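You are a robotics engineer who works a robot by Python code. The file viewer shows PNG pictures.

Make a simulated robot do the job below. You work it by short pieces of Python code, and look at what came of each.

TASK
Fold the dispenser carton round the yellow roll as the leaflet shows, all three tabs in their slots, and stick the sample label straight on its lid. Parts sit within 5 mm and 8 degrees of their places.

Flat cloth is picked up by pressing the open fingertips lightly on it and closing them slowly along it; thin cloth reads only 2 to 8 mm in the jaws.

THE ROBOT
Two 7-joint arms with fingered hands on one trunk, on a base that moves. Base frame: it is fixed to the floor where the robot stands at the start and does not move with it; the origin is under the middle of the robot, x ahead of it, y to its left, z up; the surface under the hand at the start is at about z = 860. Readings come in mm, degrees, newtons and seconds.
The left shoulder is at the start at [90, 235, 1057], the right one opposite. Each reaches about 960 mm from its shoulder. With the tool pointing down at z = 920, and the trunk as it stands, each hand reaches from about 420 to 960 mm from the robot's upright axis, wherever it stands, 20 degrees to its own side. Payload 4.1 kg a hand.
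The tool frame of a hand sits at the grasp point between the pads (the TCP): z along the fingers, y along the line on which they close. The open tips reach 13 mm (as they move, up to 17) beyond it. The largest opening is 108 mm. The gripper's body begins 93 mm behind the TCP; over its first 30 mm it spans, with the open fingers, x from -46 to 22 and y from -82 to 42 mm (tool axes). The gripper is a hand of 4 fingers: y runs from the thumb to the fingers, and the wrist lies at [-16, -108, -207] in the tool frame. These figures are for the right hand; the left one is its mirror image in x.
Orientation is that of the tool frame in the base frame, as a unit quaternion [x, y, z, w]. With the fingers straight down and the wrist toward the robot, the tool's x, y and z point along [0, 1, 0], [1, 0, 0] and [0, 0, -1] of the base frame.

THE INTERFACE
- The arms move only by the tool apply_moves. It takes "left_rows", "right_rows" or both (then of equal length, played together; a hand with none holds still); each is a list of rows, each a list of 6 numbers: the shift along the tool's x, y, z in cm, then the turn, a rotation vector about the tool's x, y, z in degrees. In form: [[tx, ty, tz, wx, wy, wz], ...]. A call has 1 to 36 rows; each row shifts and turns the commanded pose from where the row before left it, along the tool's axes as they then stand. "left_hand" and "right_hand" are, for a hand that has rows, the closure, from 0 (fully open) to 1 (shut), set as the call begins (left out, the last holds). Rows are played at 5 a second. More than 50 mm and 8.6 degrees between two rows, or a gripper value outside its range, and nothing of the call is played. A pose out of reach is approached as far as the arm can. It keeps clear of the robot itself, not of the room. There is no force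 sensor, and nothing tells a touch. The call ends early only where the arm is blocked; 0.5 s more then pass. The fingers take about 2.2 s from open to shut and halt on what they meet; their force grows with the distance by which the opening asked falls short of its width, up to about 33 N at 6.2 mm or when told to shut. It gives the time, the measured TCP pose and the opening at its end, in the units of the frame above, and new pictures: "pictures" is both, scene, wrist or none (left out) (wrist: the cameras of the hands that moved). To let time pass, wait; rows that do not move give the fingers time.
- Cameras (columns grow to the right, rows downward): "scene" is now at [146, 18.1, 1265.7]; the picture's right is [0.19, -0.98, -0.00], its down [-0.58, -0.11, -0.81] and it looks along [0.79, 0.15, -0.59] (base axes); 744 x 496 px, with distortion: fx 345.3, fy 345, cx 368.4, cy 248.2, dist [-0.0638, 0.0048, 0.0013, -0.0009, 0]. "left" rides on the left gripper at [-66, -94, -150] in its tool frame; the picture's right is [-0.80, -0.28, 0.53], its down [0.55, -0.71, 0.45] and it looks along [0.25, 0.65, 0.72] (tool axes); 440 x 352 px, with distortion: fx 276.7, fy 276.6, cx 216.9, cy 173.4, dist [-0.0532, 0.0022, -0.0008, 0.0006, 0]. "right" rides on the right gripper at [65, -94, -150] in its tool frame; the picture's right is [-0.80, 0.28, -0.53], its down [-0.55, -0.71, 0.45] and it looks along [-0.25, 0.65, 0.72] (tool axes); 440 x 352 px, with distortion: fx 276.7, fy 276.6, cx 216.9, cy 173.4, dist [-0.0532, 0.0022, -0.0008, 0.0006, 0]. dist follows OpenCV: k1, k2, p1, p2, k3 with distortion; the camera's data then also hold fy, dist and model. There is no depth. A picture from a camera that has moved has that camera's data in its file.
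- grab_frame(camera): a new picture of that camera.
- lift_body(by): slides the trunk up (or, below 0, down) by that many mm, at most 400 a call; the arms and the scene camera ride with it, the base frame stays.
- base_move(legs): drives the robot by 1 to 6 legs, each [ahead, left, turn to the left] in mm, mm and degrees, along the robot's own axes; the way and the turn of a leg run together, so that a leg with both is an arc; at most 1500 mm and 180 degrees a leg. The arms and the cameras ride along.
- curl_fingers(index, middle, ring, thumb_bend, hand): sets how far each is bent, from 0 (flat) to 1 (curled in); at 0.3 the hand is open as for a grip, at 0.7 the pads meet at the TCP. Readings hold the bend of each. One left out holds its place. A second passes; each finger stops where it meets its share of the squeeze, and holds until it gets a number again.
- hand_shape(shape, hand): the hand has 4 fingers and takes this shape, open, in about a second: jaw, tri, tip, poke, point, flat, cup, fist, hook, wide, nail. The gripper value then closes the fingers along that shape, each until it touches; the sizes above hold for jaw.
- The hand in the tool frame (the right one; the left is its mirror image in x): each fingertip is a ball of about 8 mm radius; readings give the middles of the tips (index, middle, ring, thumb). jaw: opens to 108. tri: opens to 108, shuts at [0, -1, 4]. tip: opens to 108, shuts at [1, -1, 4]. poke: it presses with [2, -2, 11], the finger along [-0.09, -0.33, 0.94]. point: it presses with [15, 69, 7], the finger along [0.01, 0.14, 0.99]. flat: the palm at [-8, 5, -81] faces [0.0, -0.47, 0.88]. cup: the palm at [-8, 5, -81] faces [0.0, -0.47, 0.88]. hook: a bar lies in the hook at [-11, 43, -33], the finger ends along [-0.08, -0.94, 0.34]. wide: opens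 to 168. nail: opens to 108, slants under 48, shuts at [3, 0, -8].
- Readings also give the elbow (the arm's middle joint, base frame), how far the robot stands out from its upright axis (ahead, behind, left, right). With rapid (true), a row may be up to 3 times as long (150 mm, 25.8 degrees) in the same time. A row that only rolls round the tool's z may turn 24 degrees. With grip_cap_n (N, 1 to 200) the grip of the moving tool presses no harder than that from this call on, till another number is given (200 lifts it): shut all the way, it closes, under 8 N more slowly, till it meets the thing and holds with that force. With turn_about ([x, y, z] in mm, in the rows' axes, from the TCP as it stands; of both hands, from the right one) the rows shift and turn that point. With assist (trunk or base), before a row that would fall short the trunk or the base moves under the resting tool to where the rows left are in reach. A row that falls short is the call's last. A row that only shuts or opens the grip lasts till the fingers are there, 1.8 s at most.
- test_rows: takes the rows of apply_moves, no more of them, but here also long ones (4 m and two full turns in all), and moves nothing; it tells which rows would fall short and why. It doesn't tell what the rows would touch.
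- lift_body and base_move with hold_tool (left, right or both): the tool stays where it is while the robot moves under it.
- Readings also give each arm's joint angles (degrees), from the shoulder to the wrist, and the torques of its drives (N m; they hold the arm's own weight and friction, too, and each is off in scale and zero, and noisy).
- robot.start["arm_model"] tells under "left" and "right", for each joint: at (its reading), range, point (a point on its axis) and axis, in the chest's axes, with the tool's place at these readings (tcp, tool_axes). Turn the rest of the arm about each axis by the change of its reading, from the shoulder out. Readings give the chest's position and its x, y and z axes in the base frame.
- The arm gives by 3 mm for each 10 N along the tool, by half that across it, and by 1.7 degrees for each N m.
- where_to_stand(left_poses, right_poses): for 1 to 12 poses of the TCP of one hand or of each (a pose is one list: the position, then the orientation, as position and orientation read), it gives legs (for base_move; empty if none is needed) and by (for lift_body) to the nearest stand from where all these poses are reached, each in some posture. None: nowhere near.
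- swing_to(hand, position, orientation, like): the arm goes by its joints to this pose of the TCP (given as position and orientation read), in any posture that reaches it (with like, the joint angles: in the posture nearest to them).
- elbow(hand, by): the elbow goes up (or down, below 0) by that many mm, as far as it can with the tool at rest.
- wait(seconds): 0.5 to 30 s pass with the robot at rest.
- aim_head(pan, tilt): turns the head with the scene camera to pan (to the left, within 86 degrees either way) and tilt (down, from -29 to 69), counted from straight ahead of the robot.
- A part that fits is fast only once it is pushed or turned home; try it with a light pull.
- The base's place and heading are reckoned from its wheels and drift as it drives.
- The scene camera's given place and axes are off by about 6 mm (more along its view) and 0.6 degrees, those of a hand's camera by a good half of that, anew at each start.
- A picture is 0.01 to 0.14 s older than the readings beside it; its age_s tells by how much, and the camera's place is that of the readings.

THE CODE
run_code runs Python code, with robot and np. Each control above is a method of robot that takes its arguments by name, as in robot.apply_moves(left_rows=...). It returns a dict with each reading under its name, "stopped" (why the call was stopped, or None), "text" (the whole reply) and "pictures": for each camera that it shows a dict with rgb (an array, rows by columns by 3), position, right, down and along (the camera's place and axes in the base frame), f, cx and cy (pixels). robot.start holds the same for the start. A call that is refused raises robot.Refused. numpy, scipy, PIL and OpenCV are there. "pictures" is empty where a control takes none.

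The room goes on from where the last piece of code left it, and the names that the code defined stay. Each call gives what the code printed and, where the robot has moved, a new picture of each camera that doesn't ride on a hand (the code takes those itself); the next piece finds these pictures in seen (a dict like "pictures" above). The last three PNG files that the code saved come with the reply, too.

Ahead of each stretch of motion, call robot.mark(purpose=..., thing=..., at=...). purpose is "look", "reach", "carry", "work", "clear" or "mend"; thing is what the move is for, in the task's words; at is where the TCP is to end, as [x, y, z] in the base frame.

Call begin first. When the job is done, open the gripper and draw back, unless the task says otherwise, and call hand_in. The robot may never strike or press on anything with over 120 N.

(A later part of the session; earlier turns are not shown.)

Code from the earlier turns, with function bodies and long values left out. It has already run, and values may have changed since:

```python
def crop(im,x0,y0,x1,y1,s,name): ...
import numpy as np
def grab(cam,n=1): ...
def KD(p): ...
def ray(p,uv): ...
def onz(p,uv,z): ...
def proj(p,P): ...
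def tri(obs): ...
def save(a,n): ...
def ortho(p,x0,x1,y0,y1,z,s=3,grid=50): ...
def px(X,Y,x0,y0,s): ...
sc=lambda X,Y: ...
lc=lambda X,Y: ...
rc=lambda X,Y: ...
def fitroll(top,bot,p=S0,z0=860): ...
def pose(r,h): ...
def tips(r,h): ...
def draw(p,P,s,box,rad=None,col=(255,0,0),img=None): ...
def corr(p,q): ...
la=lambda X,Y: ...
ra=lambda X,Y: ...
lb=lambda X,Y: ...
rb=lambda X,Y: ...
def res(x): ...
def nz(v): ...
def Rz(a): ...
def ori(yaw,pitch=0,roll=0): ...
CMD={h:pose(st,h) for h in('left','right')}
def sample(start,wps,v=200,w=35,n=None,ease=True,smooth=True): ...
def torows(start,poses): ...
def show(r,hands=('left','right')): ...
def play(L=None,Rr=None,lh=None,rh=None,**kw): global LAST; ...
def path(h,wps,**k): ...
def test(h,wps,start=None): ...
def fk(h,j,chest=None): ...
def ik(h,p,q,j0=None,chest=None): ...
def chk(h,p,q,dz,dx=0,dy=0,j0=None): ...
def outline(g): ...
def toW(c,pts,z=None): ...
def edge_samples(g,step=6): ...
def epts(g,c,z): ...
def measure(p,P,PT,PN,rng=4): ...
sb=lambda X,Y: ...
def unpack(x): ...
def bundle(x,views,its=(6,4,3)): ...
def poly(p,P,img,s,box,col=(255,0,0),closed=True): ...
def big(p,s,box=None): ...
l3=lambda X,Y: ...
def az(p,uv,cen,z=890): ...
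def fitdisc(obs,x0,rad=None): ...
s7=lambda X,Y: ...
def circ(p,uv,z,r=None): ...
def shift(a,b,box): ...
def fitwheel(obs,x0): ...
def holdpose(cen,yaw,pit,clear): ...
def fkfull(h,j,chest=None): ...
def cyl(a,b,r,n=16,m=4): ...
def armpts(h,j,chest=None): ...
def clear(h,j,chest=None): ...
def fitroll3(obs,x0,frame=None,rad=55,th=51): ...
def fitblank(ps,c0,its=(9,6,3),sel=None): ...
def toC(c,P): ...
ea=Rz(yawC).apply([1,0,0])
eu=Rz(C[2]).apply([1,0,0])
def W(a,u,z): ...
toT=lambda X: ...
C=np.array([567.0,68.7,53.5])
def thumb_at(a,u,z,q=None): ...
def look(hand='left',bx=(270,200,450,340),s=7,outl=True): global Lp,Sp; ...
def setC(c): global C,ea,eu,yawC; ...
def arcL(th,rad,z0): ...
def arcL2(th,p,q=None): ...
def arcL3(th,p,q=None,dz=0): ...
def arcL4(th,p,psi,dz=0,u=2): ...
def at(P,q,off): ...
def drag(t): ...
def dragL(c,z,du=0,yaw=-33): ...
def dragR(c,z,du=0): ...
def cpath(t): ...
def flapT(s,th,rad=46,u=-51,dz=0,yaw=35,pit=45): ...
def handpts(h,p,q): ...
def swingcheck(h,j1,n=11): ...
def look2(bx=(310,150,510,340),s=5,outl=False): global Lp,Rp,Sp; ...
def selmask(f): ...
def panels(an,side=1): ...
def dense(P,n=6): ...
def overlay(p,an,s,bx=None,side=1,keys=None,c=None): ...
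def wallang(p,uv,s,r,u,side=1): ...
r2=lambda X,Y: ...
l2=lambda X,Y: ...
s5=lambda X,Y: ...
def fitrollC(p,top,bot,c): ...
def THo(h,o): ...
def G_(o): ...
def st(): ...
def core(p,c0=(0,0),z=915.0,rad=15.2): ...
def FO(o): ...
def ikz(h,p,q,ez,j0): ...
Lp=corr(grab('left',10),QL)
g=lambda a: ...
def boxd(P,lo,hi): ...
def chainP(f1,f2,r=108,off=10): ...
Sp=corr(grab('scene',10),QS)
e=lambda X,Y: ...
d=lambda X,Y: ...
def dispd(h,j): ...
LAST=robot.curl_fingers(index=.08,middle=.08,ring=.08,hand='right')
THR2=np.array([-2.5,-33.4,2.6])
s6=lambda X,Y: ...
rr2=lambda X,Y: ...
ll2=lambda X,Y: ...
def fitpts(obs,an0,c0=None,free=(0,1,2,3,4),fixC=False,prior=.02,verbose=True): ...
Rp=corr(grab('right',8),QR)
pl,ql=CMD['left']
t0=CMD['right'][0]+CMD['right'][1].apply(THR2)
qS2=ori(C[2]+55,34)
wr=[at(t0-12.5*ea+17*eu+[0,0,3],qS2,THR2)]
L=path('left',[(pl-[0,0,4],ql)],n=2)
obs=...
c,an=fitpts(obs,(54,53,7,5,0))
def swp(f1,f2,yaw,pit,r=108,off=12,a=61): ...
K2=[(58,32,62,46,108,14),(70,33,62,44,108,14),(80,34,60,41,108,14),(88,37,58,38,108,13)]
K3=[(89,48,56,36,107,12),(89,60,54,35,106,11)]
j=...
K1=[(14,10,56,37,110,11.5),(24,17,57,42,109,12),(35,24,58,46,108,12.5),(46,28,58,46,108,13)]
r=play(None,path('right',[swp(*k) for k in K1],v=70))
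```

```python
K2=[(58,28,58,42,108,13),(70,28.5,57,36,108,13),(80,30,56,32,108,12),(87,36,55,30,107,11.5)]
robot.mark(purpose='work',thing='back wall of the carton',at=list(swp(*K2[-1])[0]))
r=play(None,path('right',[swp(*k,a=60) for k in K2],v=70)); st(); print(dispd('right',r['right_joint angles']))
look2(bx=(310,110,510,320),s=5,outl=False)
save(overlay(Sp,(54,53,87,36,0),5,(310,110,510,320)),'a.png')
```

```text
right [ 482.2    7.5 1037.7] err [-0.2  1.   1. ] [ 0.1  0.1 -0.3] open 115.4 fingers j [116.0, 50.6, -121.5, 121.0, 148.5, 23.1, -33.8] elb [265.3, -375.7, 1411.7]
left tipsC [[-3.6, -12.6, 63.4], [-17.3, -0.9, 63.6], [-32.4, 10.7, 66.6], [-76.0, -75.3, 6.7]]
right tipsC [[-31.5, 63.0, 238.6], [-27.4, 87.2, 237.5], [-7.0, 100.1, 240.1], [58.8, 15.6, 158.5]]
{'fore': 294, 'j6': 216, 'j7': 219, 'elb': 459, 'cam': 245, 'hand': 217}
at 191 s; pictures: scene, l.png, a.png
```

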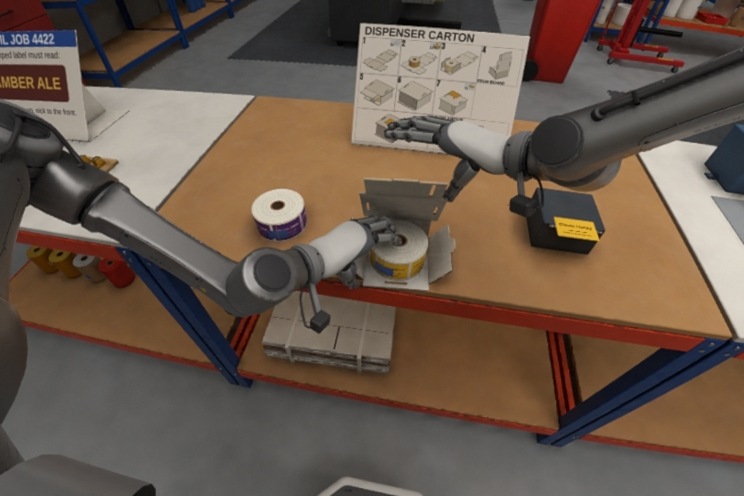

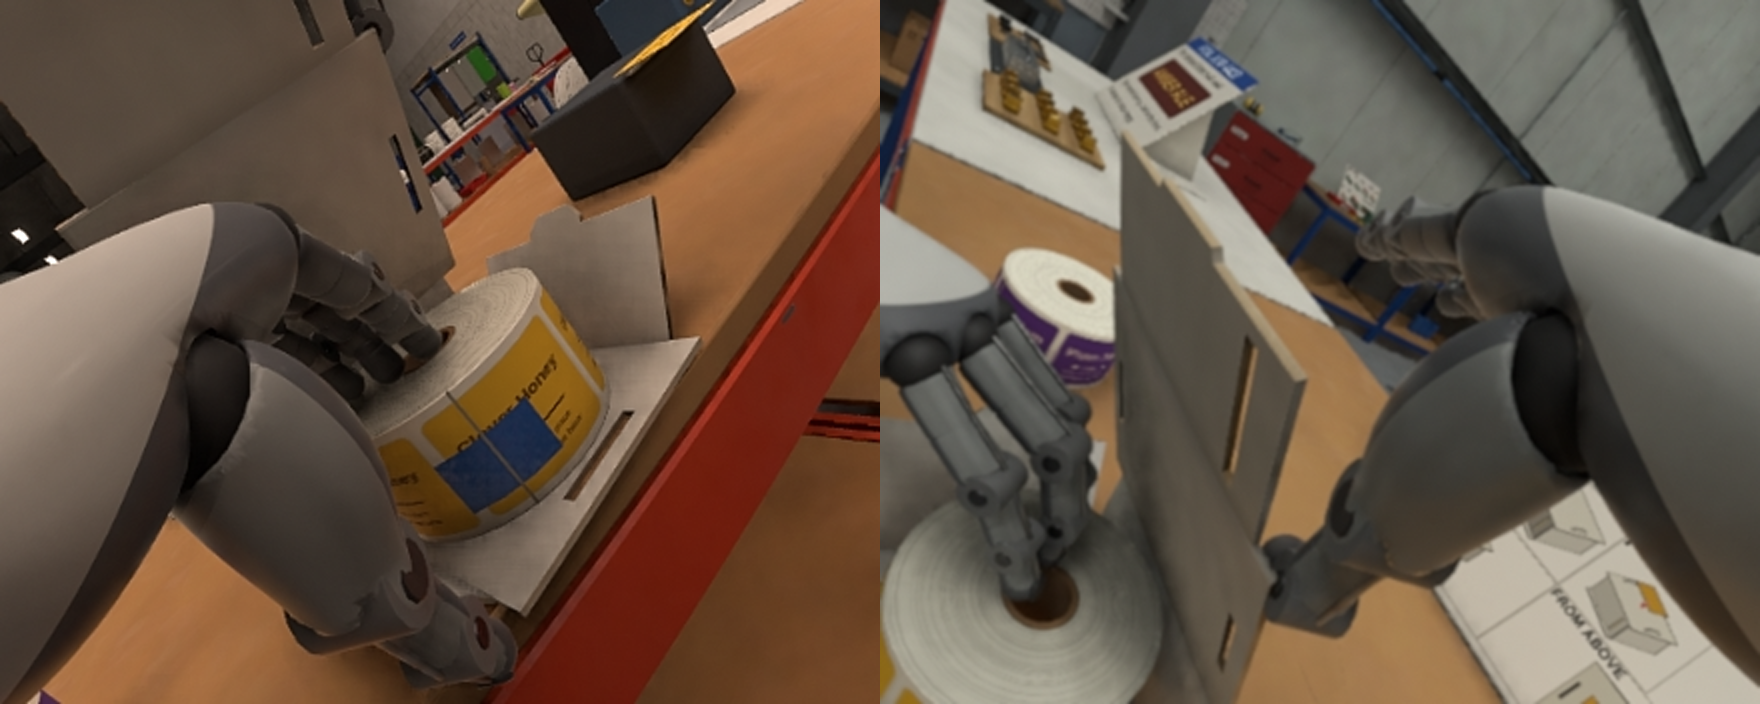

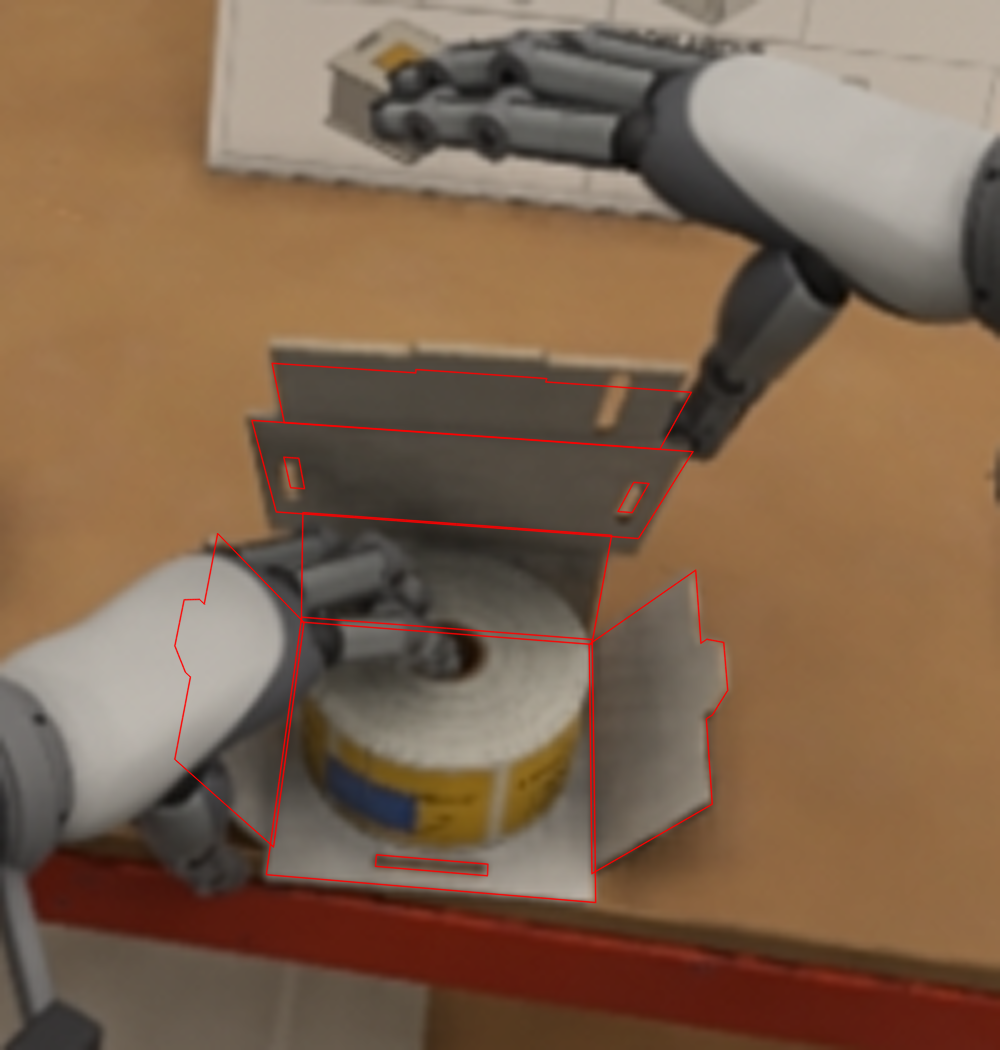

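```python
s5b=lambda X,Y:np.array([310+X/5-.5,110+Y/5-.5])
obs=[(Sp,s5b(268,525),'lid',0,1),(Sp,s5b(640,553),'lid',1,1),(Sp,s5b(247,417),'lid',3,1),(Sp,s5b(270,350),'front',7,1),(Sp,s5b(690,378),'front',2,1),
 (Sp,s5b(266,877),'base',0,1),(Sp,s5b(594,904),'base',1,1),(Sp,s5b(694,572),'R',8,1),(Sp,s5b(710,807),'R',1,1),
 (Rp,rr2(1299,382),'front',2,1),(Rp,rr2(1121,134),'front',7,1),(Rp,rr2(1114,268),'lid',3,1),
 (Lp,ll2(699,337),'base',1,1),(Lp,ll2(522,609),'base',0,1),(Lp,ll2(651,195),'R',1,1),(Lp,ll2(487,254),'R',8,1),(Lp,ll2(456,265),'lid',1,1),(Lp,ll2(372,27),'lid',2,1),(Lp,ll2(56,229),'lid',3,1)]
c,an=fitpts(obs,(54,53,90,30,0)); setC(c); st()
print(LAST['right_joint angles'])
```

```text
C [449.1  39.9   4.9] an [54.  53.7 94.6 24.8  0.6] res mm [2.1 0.9 1.1 1.  1.3 0.3 0.4 0.7 0.8 1.5 1.9 0.8 1.2 1.7 0.6 2.  0.9 2.4
 2.5]
left tipsC [[-3.4, -11.6, 63.4], [-17.2, 0.2, 63.6], [-32.3, 11.7, 66.6], [-76.0, -74.2, 6.7]]
right tipsC [[-31.3, 64.1, 238.6], [-27.1, 88.2, 237.5], [-6.7, 101.1, 240.1], [59.0, 16.6, 158.5]]
[116.0, 50.6, -121.5, 121.0, 148.5, 23.1, -33.8]
at 191 s; pictures: none, as the robot has not moved
```

```python
setC([449.5,39.9,4.9])
K3=[(92,40,55,29,104,12),(90,52,55,28,104,11.5),(89,66,55,28,104,11)]
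wr=[swp(*k,a=60) for k in K3]
qW=lambda s,yaw=60,pit=45:ori(C[2]+s*yaw,pit)
o60=THo('left',60)
pl,ql=CMD['left']
wl=[(pl+[0,0,20]-6*eu-4*ea,ql),at(W(-70,-45,88),ori(C[2]-44,35),FO(85)),at(W(-146,-62,62),qW(-1),o60)]
Lb=path('left',wl,v=90); Rb=path('right',wr,v=35)
print(len(Lb),len(Rb))
for p_,q_ in Lb: print(toC(C,p_+q_.apply(np.array(LAST['left_fingertips']))).round()[[0,2,3]].tolist())
test('left',wl+[at(W(-110,-42,50),qW(-1),o60),at(W(-70,-42,44),qW(-1),o60)])
o60r=THo('right',60)
test('right',wr+[at(W(140,-60,120),qW(1,58,35),o60r),at(W(110,-42,48),qW(1),o60r),at(W(70,-42,44),qW(1),o60r)])
for h,w,j0 in(('left',at(W(-70,-42,44),qW(-1),o60),LAST['left_joint angles']),('right',at(W(70,-42,44),qW(1),o60r),[40,45,-65,125,0,-40,60]),('right',at(W(70,-42,44),qW(1),o60r),LAST['right_joint angles'])):
    print(h,[ikz(h,*w,ez,j0) for ez in(950,1050,1150,1300)])
```

```text
9 10
[[-2.0, -13.0, 63.0], [-31.0, 11.0, 66.0], [-76.0, -76.0, 9.0]]
[[-6.0, -18.0, 75.0], [-35.0, 5.0, 78.0], [-80.0, -81.0, 20.0]]
[[-18.0, -28.0, 80.0], [-47.0, -4.0, 83.0], [-92.0, -89.0, 23.0]]
[[-36.0, -39.0, 84.0], [-64.0, -14.0, 86.0], [-110.0, -98.0, 24.0]]
[[-53.0, -47.0, 87.0], [-81.0, -22.0, 90.0], [-127.0, -103.0, 26.0]]
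[[-64.0, -49.0, 94.0], [-91.0, -23.0, 97.0], [-139.0, -101.0, 29.0]]
[[-72.0, -49.0, 105.0], [-96.0, -21.0, 108.0], [-148.0, -91.0, 35.0]]
[[-79.0, -44.0, 119.0], [-100.0, -13.0, 122.0], [-155.0, -76.0, 44.0]]
[[-82.0, -39.0, 126.0], [-101.0, -8.0, 129.0], [-157.0, -66.0, 49.0]]
every row is in reach
left fingertips at the last pose, as now bent (base frame): [[428.0, 44.0, 971.0], [444.0, 55.0, 971.0], [458.0, 66.0, 974.0], [396.0, 117.0, 894.0]]
every row is in reach
right fingertips at the last pose, as now bent (base frame): [[434.0, 46.0, 1010.0], [458.0, 46.0, 1012.0], [474.0, 29.0, 1012.0], [414.0, -30.0, 906.0]]
left [(array([  42.,   66.,  -66.,  112., -104.,   -8.,  171.]), np.float64(3.6)), (array([  47.,   67.,  -72.,  112., -102.,  -12.,  171.]), np.float64(1.8)), (array([ 56.,  68., -85., 111., -98., -19., 170.]), np.float64(0.0)), (array([  94.,   56., -141.,  110.,  -80.,  -55.,  171.]), np.float64(0.2))]
right [(array([ 26.,  44., -45., 124.,  52., -21.,  -2.]), np.float64(0.0)), (array([ 36.,  51., -63., 113., -11.,  -0.,  65.]), np.float64(0.2)), (array([ 36.,  51., -63., 113., -11.,  -0.,  65.]), np.float64(0.8)), (array([ 36.,  51., -64., 113., -11.,  -0.,  66.]), np.float64(1.7))]
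right [(array([ 55.,  59., -69., 119., 163.,   6., -91.]), np.float64(1.2)), (array([ 55.,  59., -70., 119., 163.,   6., -91.]), np.float64(0.5)), (array([ 62.,  60., -81., 124., 138.,  14., -64.]), np.float64(0.0)), (array([  98.,   47., -133.,  125.,  115.,   53.,  -27.]), np.float64(0.0))]
at 191 s; pictures: scene
```

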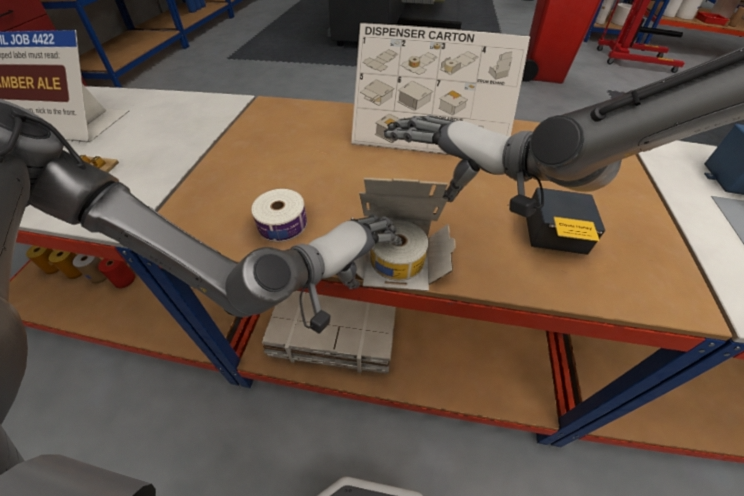

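```python
qW=lambda s,yaw=45,pit=45:ori(C[2]+s*yaw,pit)
wl=[(pl+[0,0,20]-6*eu-4*ea,ql),at(W(-70,-42,88),ori(C[2]-42,35),FO(85)),at(W(-148,-56,62),qW(-1),o60)]
Lb=path('left',wl,v=90); Rb=[CMD['right']]*3+path('right',wr,v=35)
robot.mark(purpose='work',thing='lid of the carton',at=list(wr[-1][0]))
r=play(Lb[:3],None); r=play(Lb[3:],Rb[3:],lh=G_(60)); st()
look2(bx=(310,130,510,320),s=5,outl=False)
save(overlay(Sp,(54,53,89,66,0),5,(310,130,510,320),side=-1),'a.png')
```

```text
left [384.7  96.5 916.5] err [-1.   3.6  1.3] [-0.3 -0.1 -0.1] open 94.3 jaw j [73.9, 64.8, -118.6, 130.2, -40.6, -51.8, 123.5] elb [221.0, 512.5, 1211.2]
left [398.1 162.9 951.5] err [ 0.4 -0.6  0.9] [-0.1  0.  -0.3] open 59.0 jaw j [68.4, 78.4, -111.2, 122.1, -74.2, -41.7, 150.4] elb [149.8, 571.7, 1225.1]
right [439.1   4.3 993. ] err [-0.1  0.8 -0.7] [ 0.  -0.  -0.1] open 112.0 fingers j [114.8, 47.6, -125.1, 126.8, 151.3, 31.4, -38.4] elb [272.0, -358.2, 1402.1]
left tipsC [[-100.8, -26.2, 115.4], [-113.7, -13.1, 115.2], [-126.1, -2.2, 119.3], [-146.3, -54.4, 63.7]]
right tipsC [[-33.7, 21.3, 191.3], [-29.5, 45.4, 189.9], [-9.3, 58.4, 192.9], [57.3, -26.2, 117.0]]
at 195 s; pictures: scene, l.png, a.png
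```

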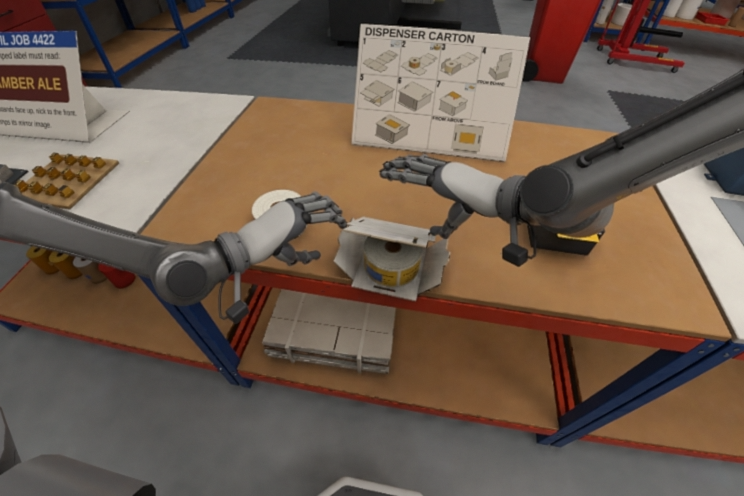

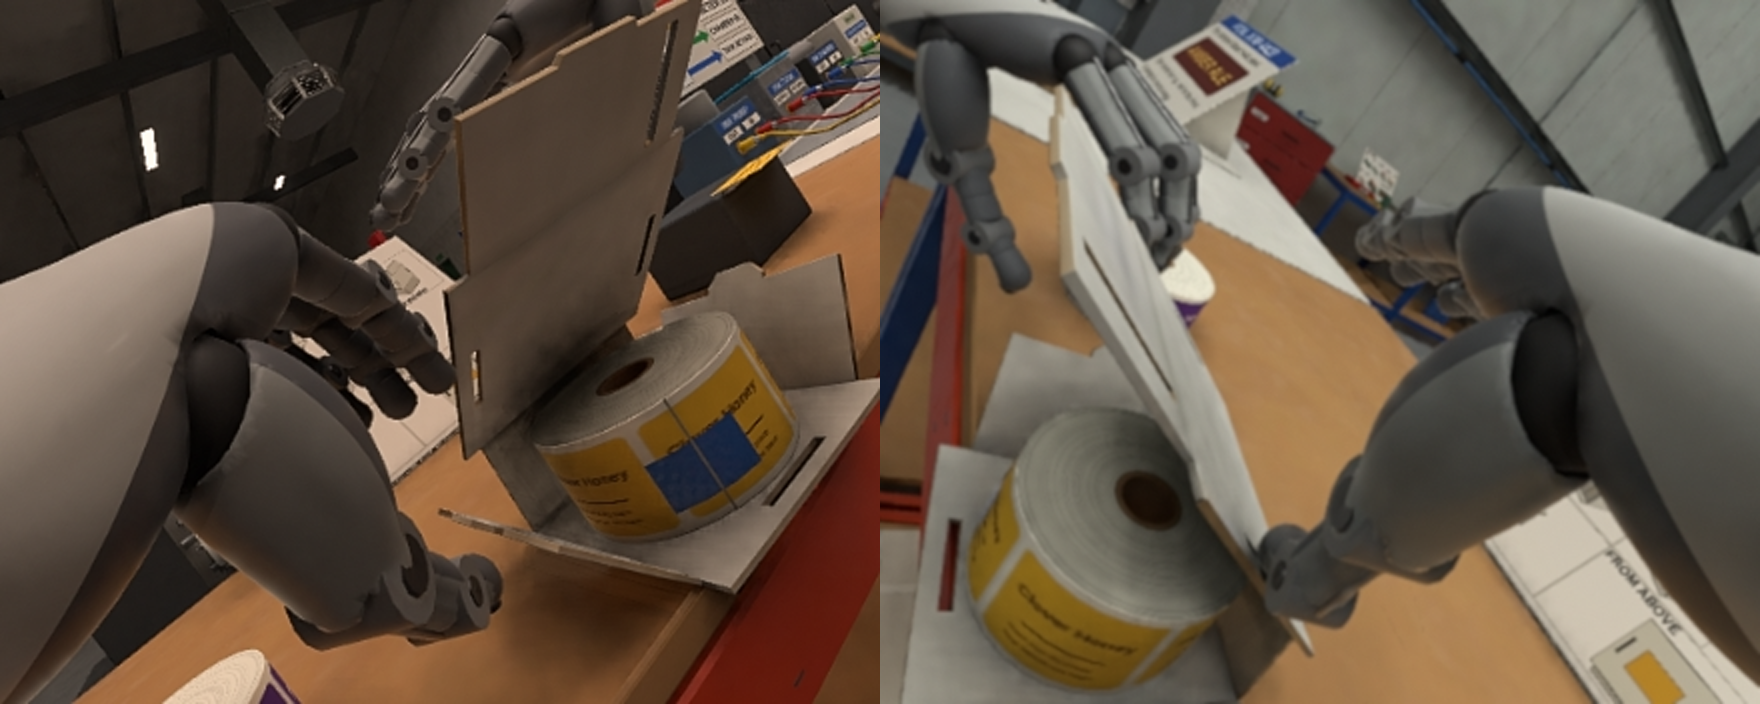

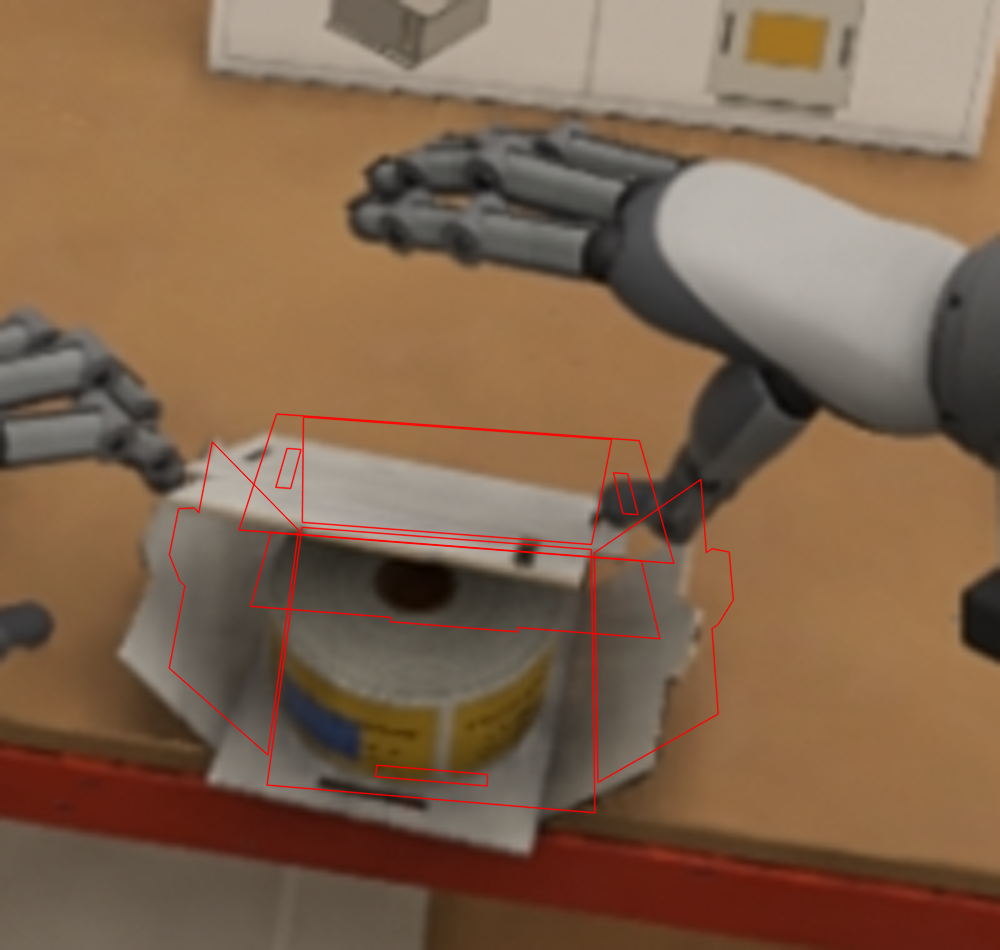

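```python
s5c=lambda X,Y:np.array([310+X/5-.5,130+Y/5-.5])
obs=[(Sp,s5c(207,781),'base',0,1),(Sp,s5c(533,856),'base',1,1),(Sp,s5c(118,652),'L',1,1),(Sp,s5c(657,765),'R',1,1),(Sp,s5c(582,580),'front',2,-1),
 (Lp,ll2(735,588),'base',0,1),(Lp,ll2(838,255),'R',1,1),(Lp,ll2(660,311),'R',8,1),(Lp,ll2(465,460),'lid',0,1),(Lp,ll2(447,293),'lid',3,1),(Lp,ll2(459,120),'front',7,1),(Lp,ll2(682,130),'lid',2,1),
 (Rp,rr2(939,447),'base',0,1),(Rp,rr2(1015,336),'L',1,1),(Rp,rr2(1074,272),'front',2,-1),(Rp,rr2(1208,500),'lid',2,-1),(Rp,rr2(1313,655),'lid',1,-1)]
c,an=fitpts(obs,(54,53,95,50,0),c0=[435,55,-4]); setC(c); st()
print(panels(an,-1)['lid'].round(1)); print(LAST['right_fingertips'])
save(overlay(Rp,an,3,side=-1,keys=['lid','front','lid2','back']),'r.png')
save(overlay(Lp,an,3,side=1),'l.png')
```

```text
C [435.6  48.9  -4.5] an [51.1 53.9 98.  43.3  2.3] res mm [1.2 1.  1.6 1.8 1.8 1.1 0.7 1.5 3.7 0.6 1.8 0.6 2.5 2.7 1.1 1.6 1.2]
left tipsC [[-87.4, -27.6, 115.4], [-102.2, -16.9, 115.2], [-116.2, -8.1, 119.3], [-127.6, -62.9, 63.7]]
right tipsC [[-28.8, 30.1, 191.3], [-28.7, 54.6, 189.9], [-10.8, 70.7, 192.9], [68.7, -1.9, 117.0]]
[[-72.   53.6  62.6]
 [ 72.   53.6  62.6]
 [ 72.  -43.4 140.4]
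 [-72.  -43.4 140.4]]
[[10.9, 94.2, -15.7], [-11.2, 102.8, -9.5], [-33.5, 96.2, -16.4], [-2.6, -30.5, 2.1]]
at 195 s; pictures: r.png, l.png
```

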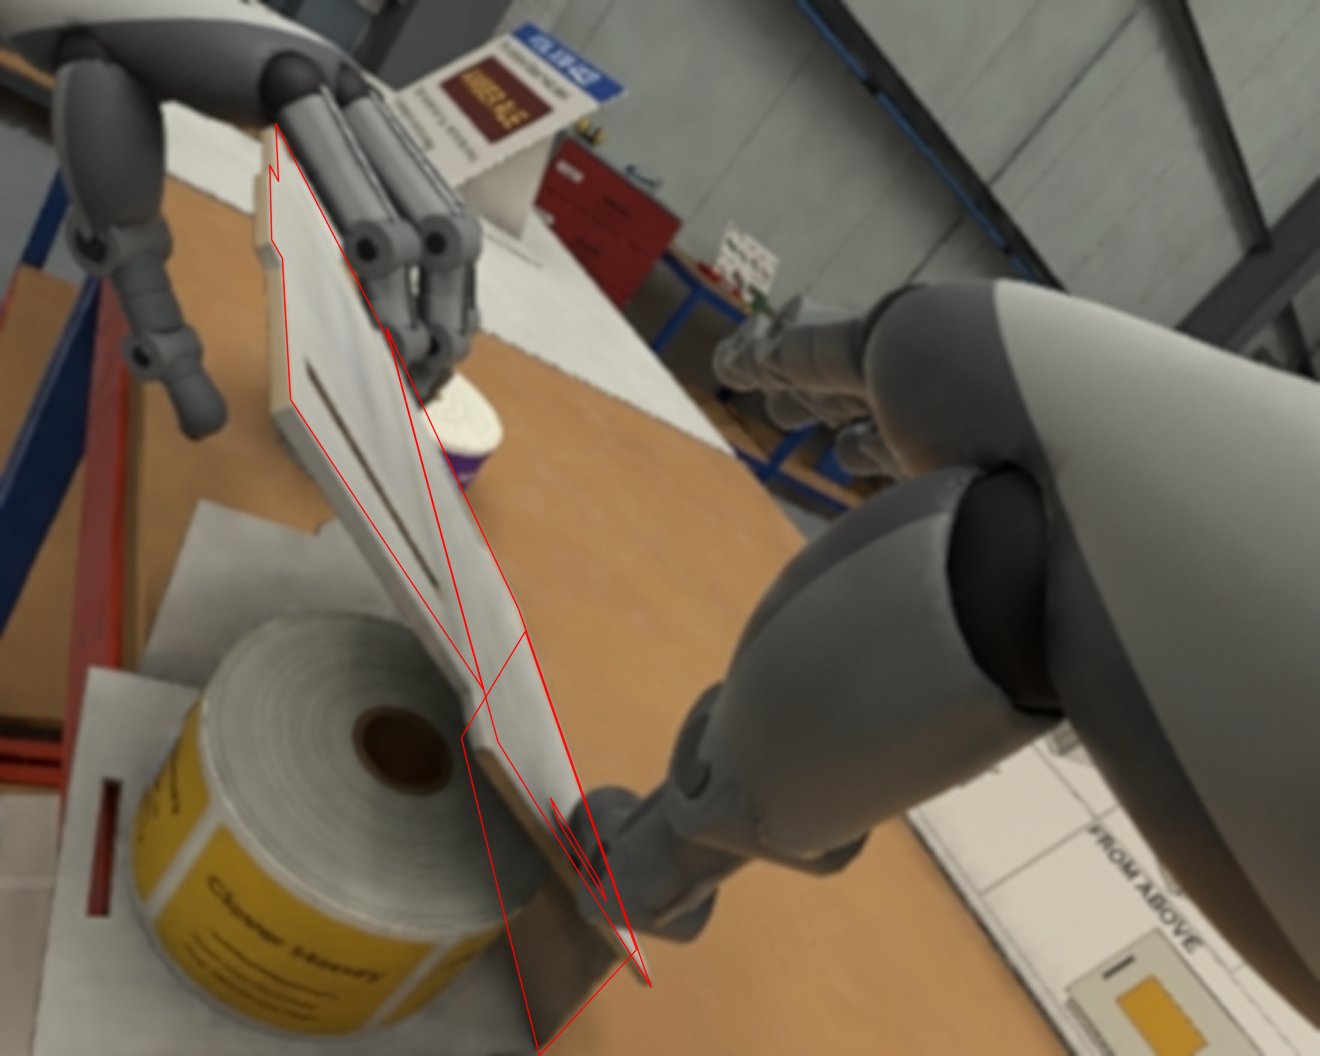

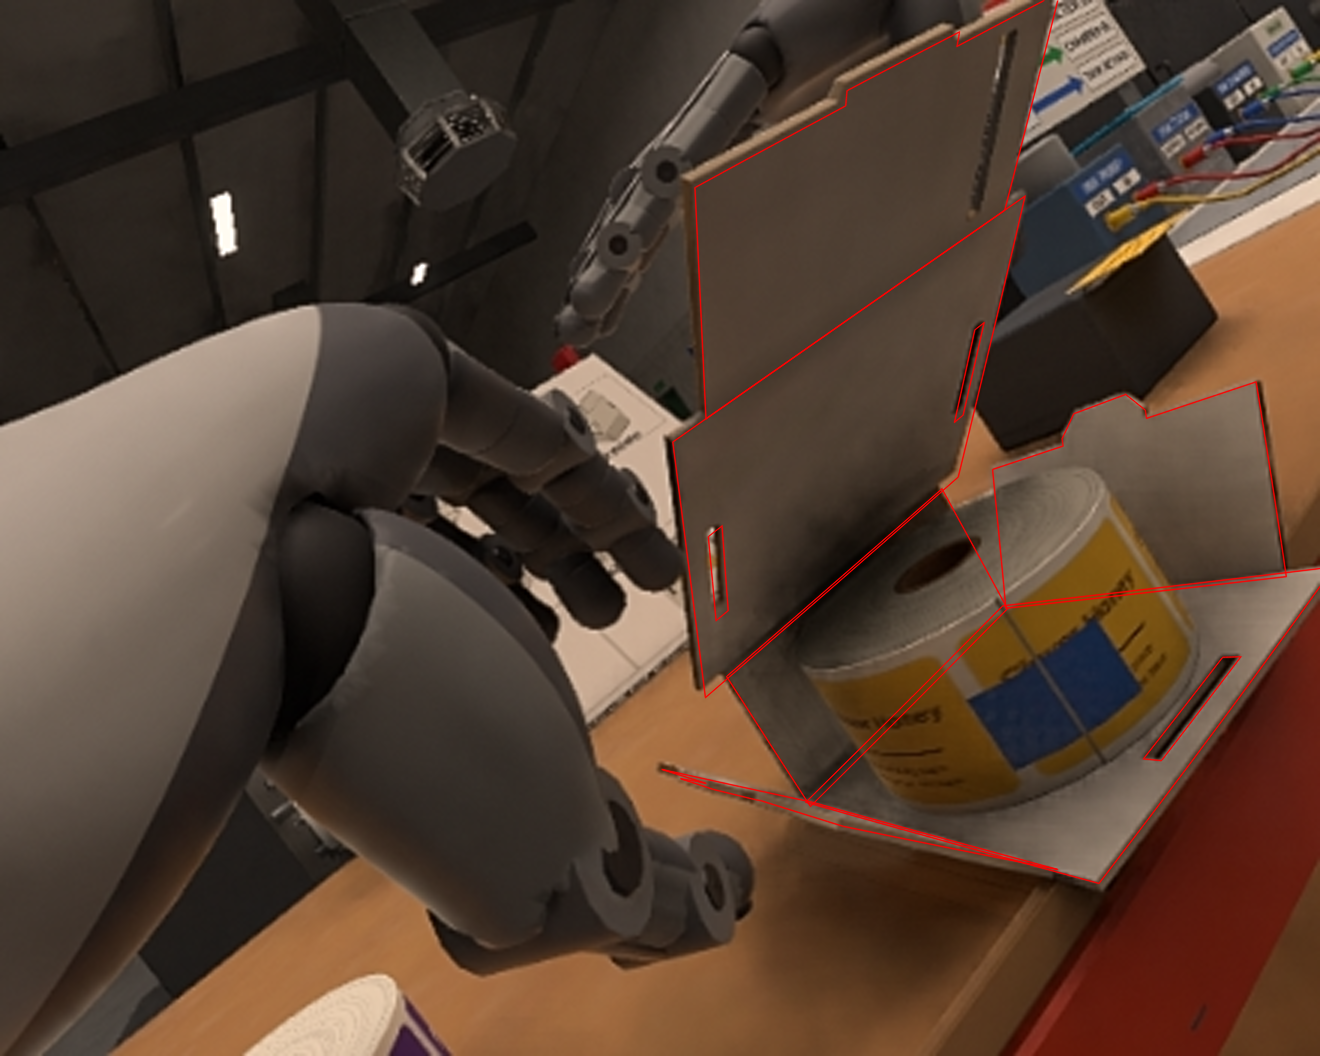

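```python
def IO(h,o): return np.array([8.7 if h=='right' else -8.7,(o+16)/2,4.])
qLW=ori(C[2]-48,45); i68=IO('left',68)
wl=[at(W(-88,-8,134),ori(C[2]-43,45),i68),at(W(-58,-2,131),qLW,i68),at(W(-57,-7,123),qLW,i68),at(W(-57,-10,110),qLW,i68)]
Lb=path('left',wl,v=40)
T68=np.array([i68,[9.7,42,4],[27.5,42,1],THo('left',68)])
for p_,q_ in Lb: print(toC(C,p_+q_.apply(T68)).round()[[0,2,3]].tolist())
test('left',wl+[at(W(-57,-15,96),qLW,i68),at(W(-15,-15,96),qLW,i68)])
robot.mark(purpose='work',thing='lid of the carton',at=list(wl[-1][0]))
r=play(Lb,None,lh=G_(68)); st()
look2(bx=(310,130,510,320),s=5,outl=False)
```

```text
[[-87.0, -22.0, 121.0], [-117.0, -2.0, 123.0], [-133.0, -62.0, 63.0]]
[[-88.0, -15.0, 128.0], [-118.0, 6.0, 130.0], [-136.0, -54.0, 69.0]]
[[-88.0, -10.0, 133.0], [-117.0, 12.0, 135.0], [-138.0, -47.0, 74.0]]
[[-88.0, -8.0, 134.0], [-116.0, 15.0, 136.0], [-139.0, -43.0, 76.0]]
[[-82.0, -5.0, 134.0], [-109.0, 18.0, 136.0], [-133.0, -39.0, 75.0]]
[[-71.0, -3.0, 133.0], [-97.0, 21.0, 135.0], [-123.0, -36.0, 75.0]]
[[-61.0, -2.0, 132.0], [-87.0, 23.0, 134.0], [-114.0, -33.0, 73.0]]
[[-58.0, -3.0, 129.0], [-83.0, 23.0, 132.0], [-111.0, -34.0, 71.0]]
[[-57.0, -7.0, 122.0], [-83.0, 18.0, 124.0], [-111.0, -38.0, 63.0]]
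[[-57.0, -10.0, 114.0], [-83.0, 16.0, 116.0], [-110.0, -40.0, 56.0]]
[[-57.0, -10.0, 110.0], [-83.0, 15.0, 112.0], [-111.0, -41.0, 52.0]]
every row is in reach
left fingertips at the last pose, as now bent (base frame): [[419.0, 68.0, 955.0], [434.0, 79.0, 955.0], [446.0, 91.0, 959.0], [397.0, 117.0, 903.0]]
left [415.9 137.5 943.9] err [-1.2 -0.1  1. ] [-0.3  0.1  0.1] open 67.6 jaw j [12.9, 54.5, -30.2, 111.9, -68.7, 15.7, 120.8] elb [40.4, 536.2, 976.7]
left tipsC [[-56.4, -9.8, 111.2], [-70.6, 2.7, 110.0], [-82.5, 13.2, 113.6], [-109.5, -42.3, 52.3]]
right tipsC [[-28.9, 29.8, 190.9], [-28.7, 54.3, 189.5], [-10.9, 70.4, 192.5], [69.7, -3.0, 114.8]]
at 199 s; pictures: scene, l.png, a.png
```

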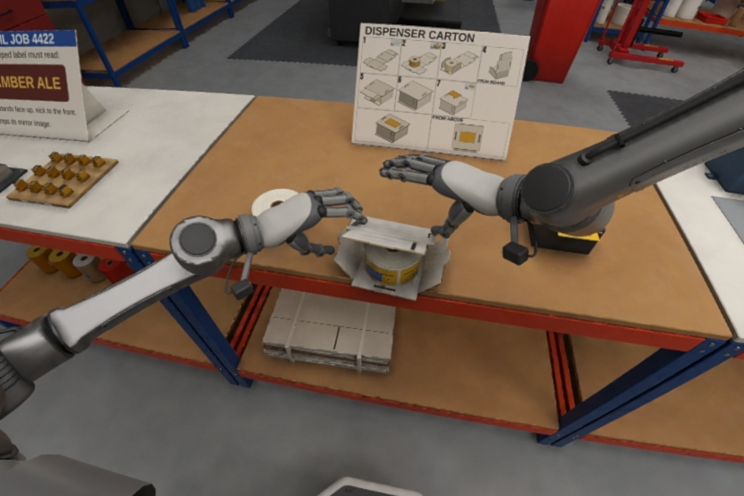

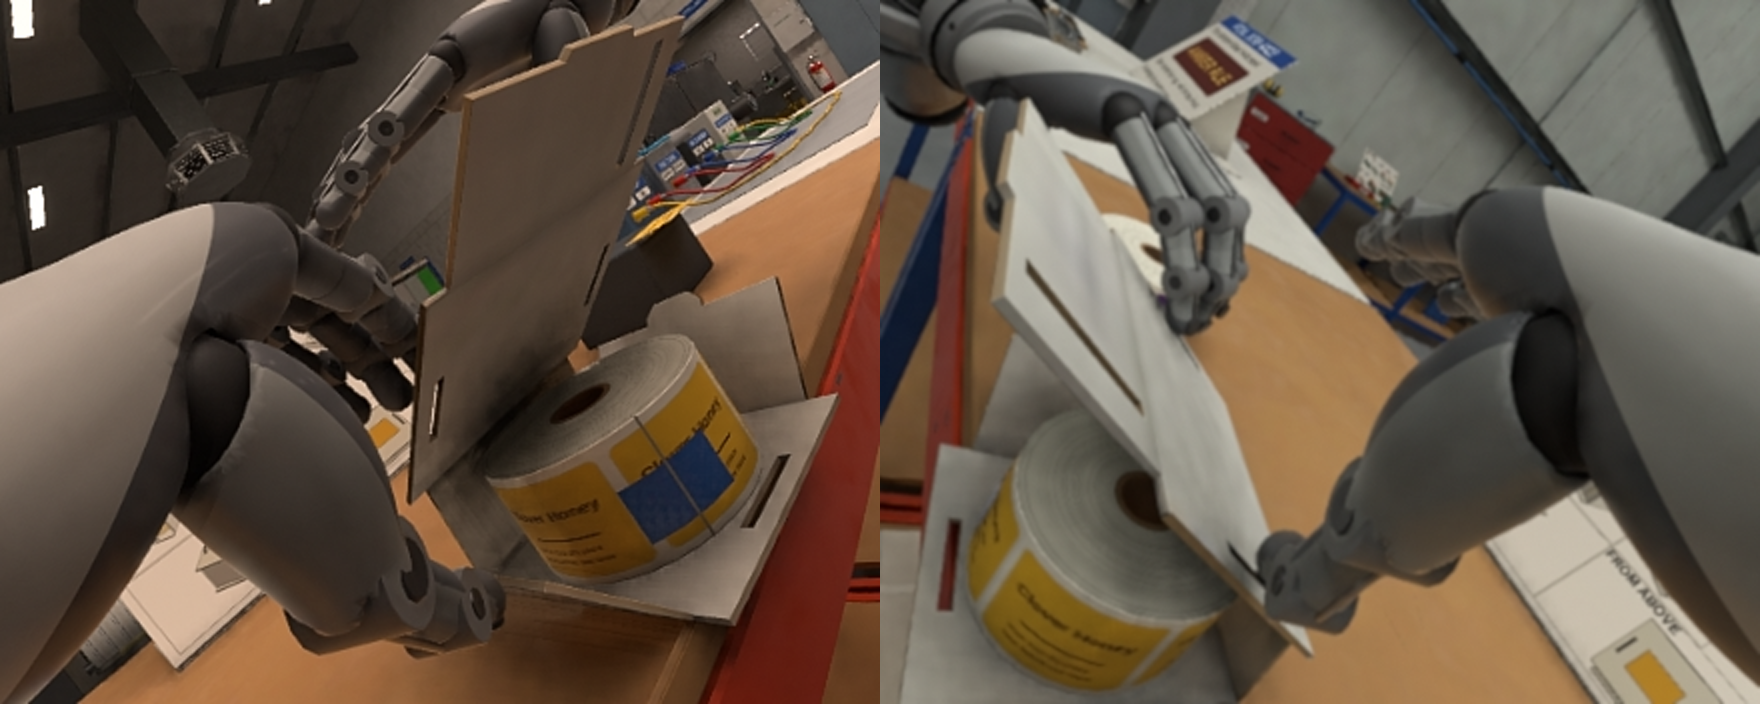

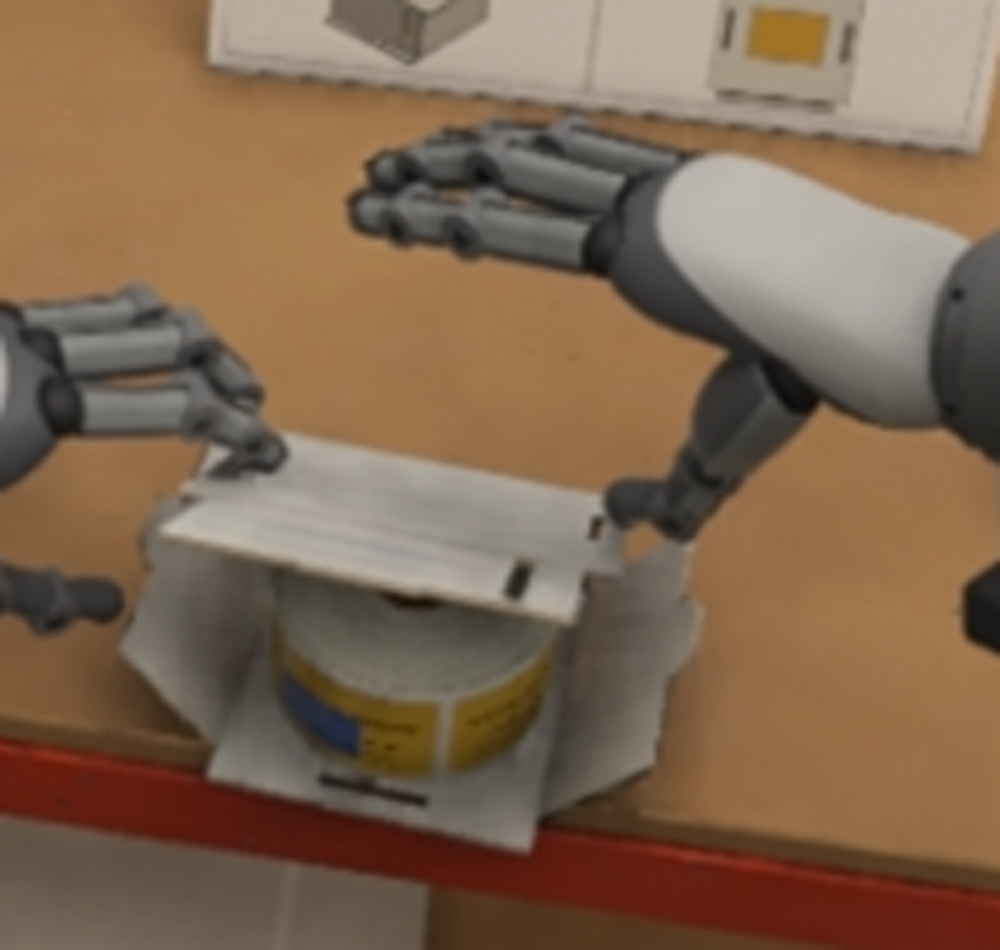

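```python
qRW=ori(C[2]+45,45)
wr=[at(W(100,-4,128),ori(C[2]+60,30),THR2),at(W(132,-36,85),ori(C[2]+50,40),THR2),at(W(116,-44,44),qRW,THR2)]
wl=[at(W(-57,-10,100),qLW,i68),at(W(-57,-5,90),qLW,i68)]
test('right',wr+[at(W(70,-44,44),qRW,THR2)])
Rb=path('right',wr,v=70); Lb=path('left',wl,n=len(Rb))
robot.mark(purpose='work',thing='lid of the carton',at=list(wl[-1][0]))
r=play(Lb,Rb); st(); print(clear('right',r['right_joint angles']),clear('left',r['left_joint angles']))
look2(bx=(310,160,490,320),s=6,outl=False)
```

```text
every row is in reach
right fingertips at the last pose, as now bent (base frame): [[436.0, 43.0, 1007.0], [458.0, 33.0, 1009.0], [465.0, 10.0, 1008.0], [387.0, -17.0, 904.0]]
left [421.  137.2 926.7] err [-1.1  0.   3.8] [-0.4 -0.   0.2] open 67.8 jaw j [11.3, 51.2, -29.1, 109.4, -67.4, 17.7, 116.1] elb [31.9, 525.8, 957.9]
right [397.6 -44.2 932.1] err [-0.   3.1  2.8] [ 0.2 -0.  -0. ] open 114.2 fingers j [91.7, 49.4, -122.8, 139.0, 144.8, 72.8, -53.3] elb [297.7, -409.3, 1266.2]
left tipsC [[-56.5, -6.1, 93.7], [-70.7, 7.7, 92.9], [-82.7, 18.2, 96.5], [-109.5, -37.2, 35.0]]
right tipsC [[49.0, 0.9, 150.2], [57.3, 23.9, 151.8], [79.8, 33.0, 152.0], [112.8, -43.1, 47.2]]
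{'fore': (214, 482), 'j6': (142, 472), 'j7': (110, 417), 'elb': (337, 698), 'cam': (166, 417)} {'fore': (69, 131), 'j6': (43, 95), 'j7': (86, 86), 'elb': (297, 412), 'cam': (132, 177)}
at 202 s; pictures: scene, l.png, a.png
```

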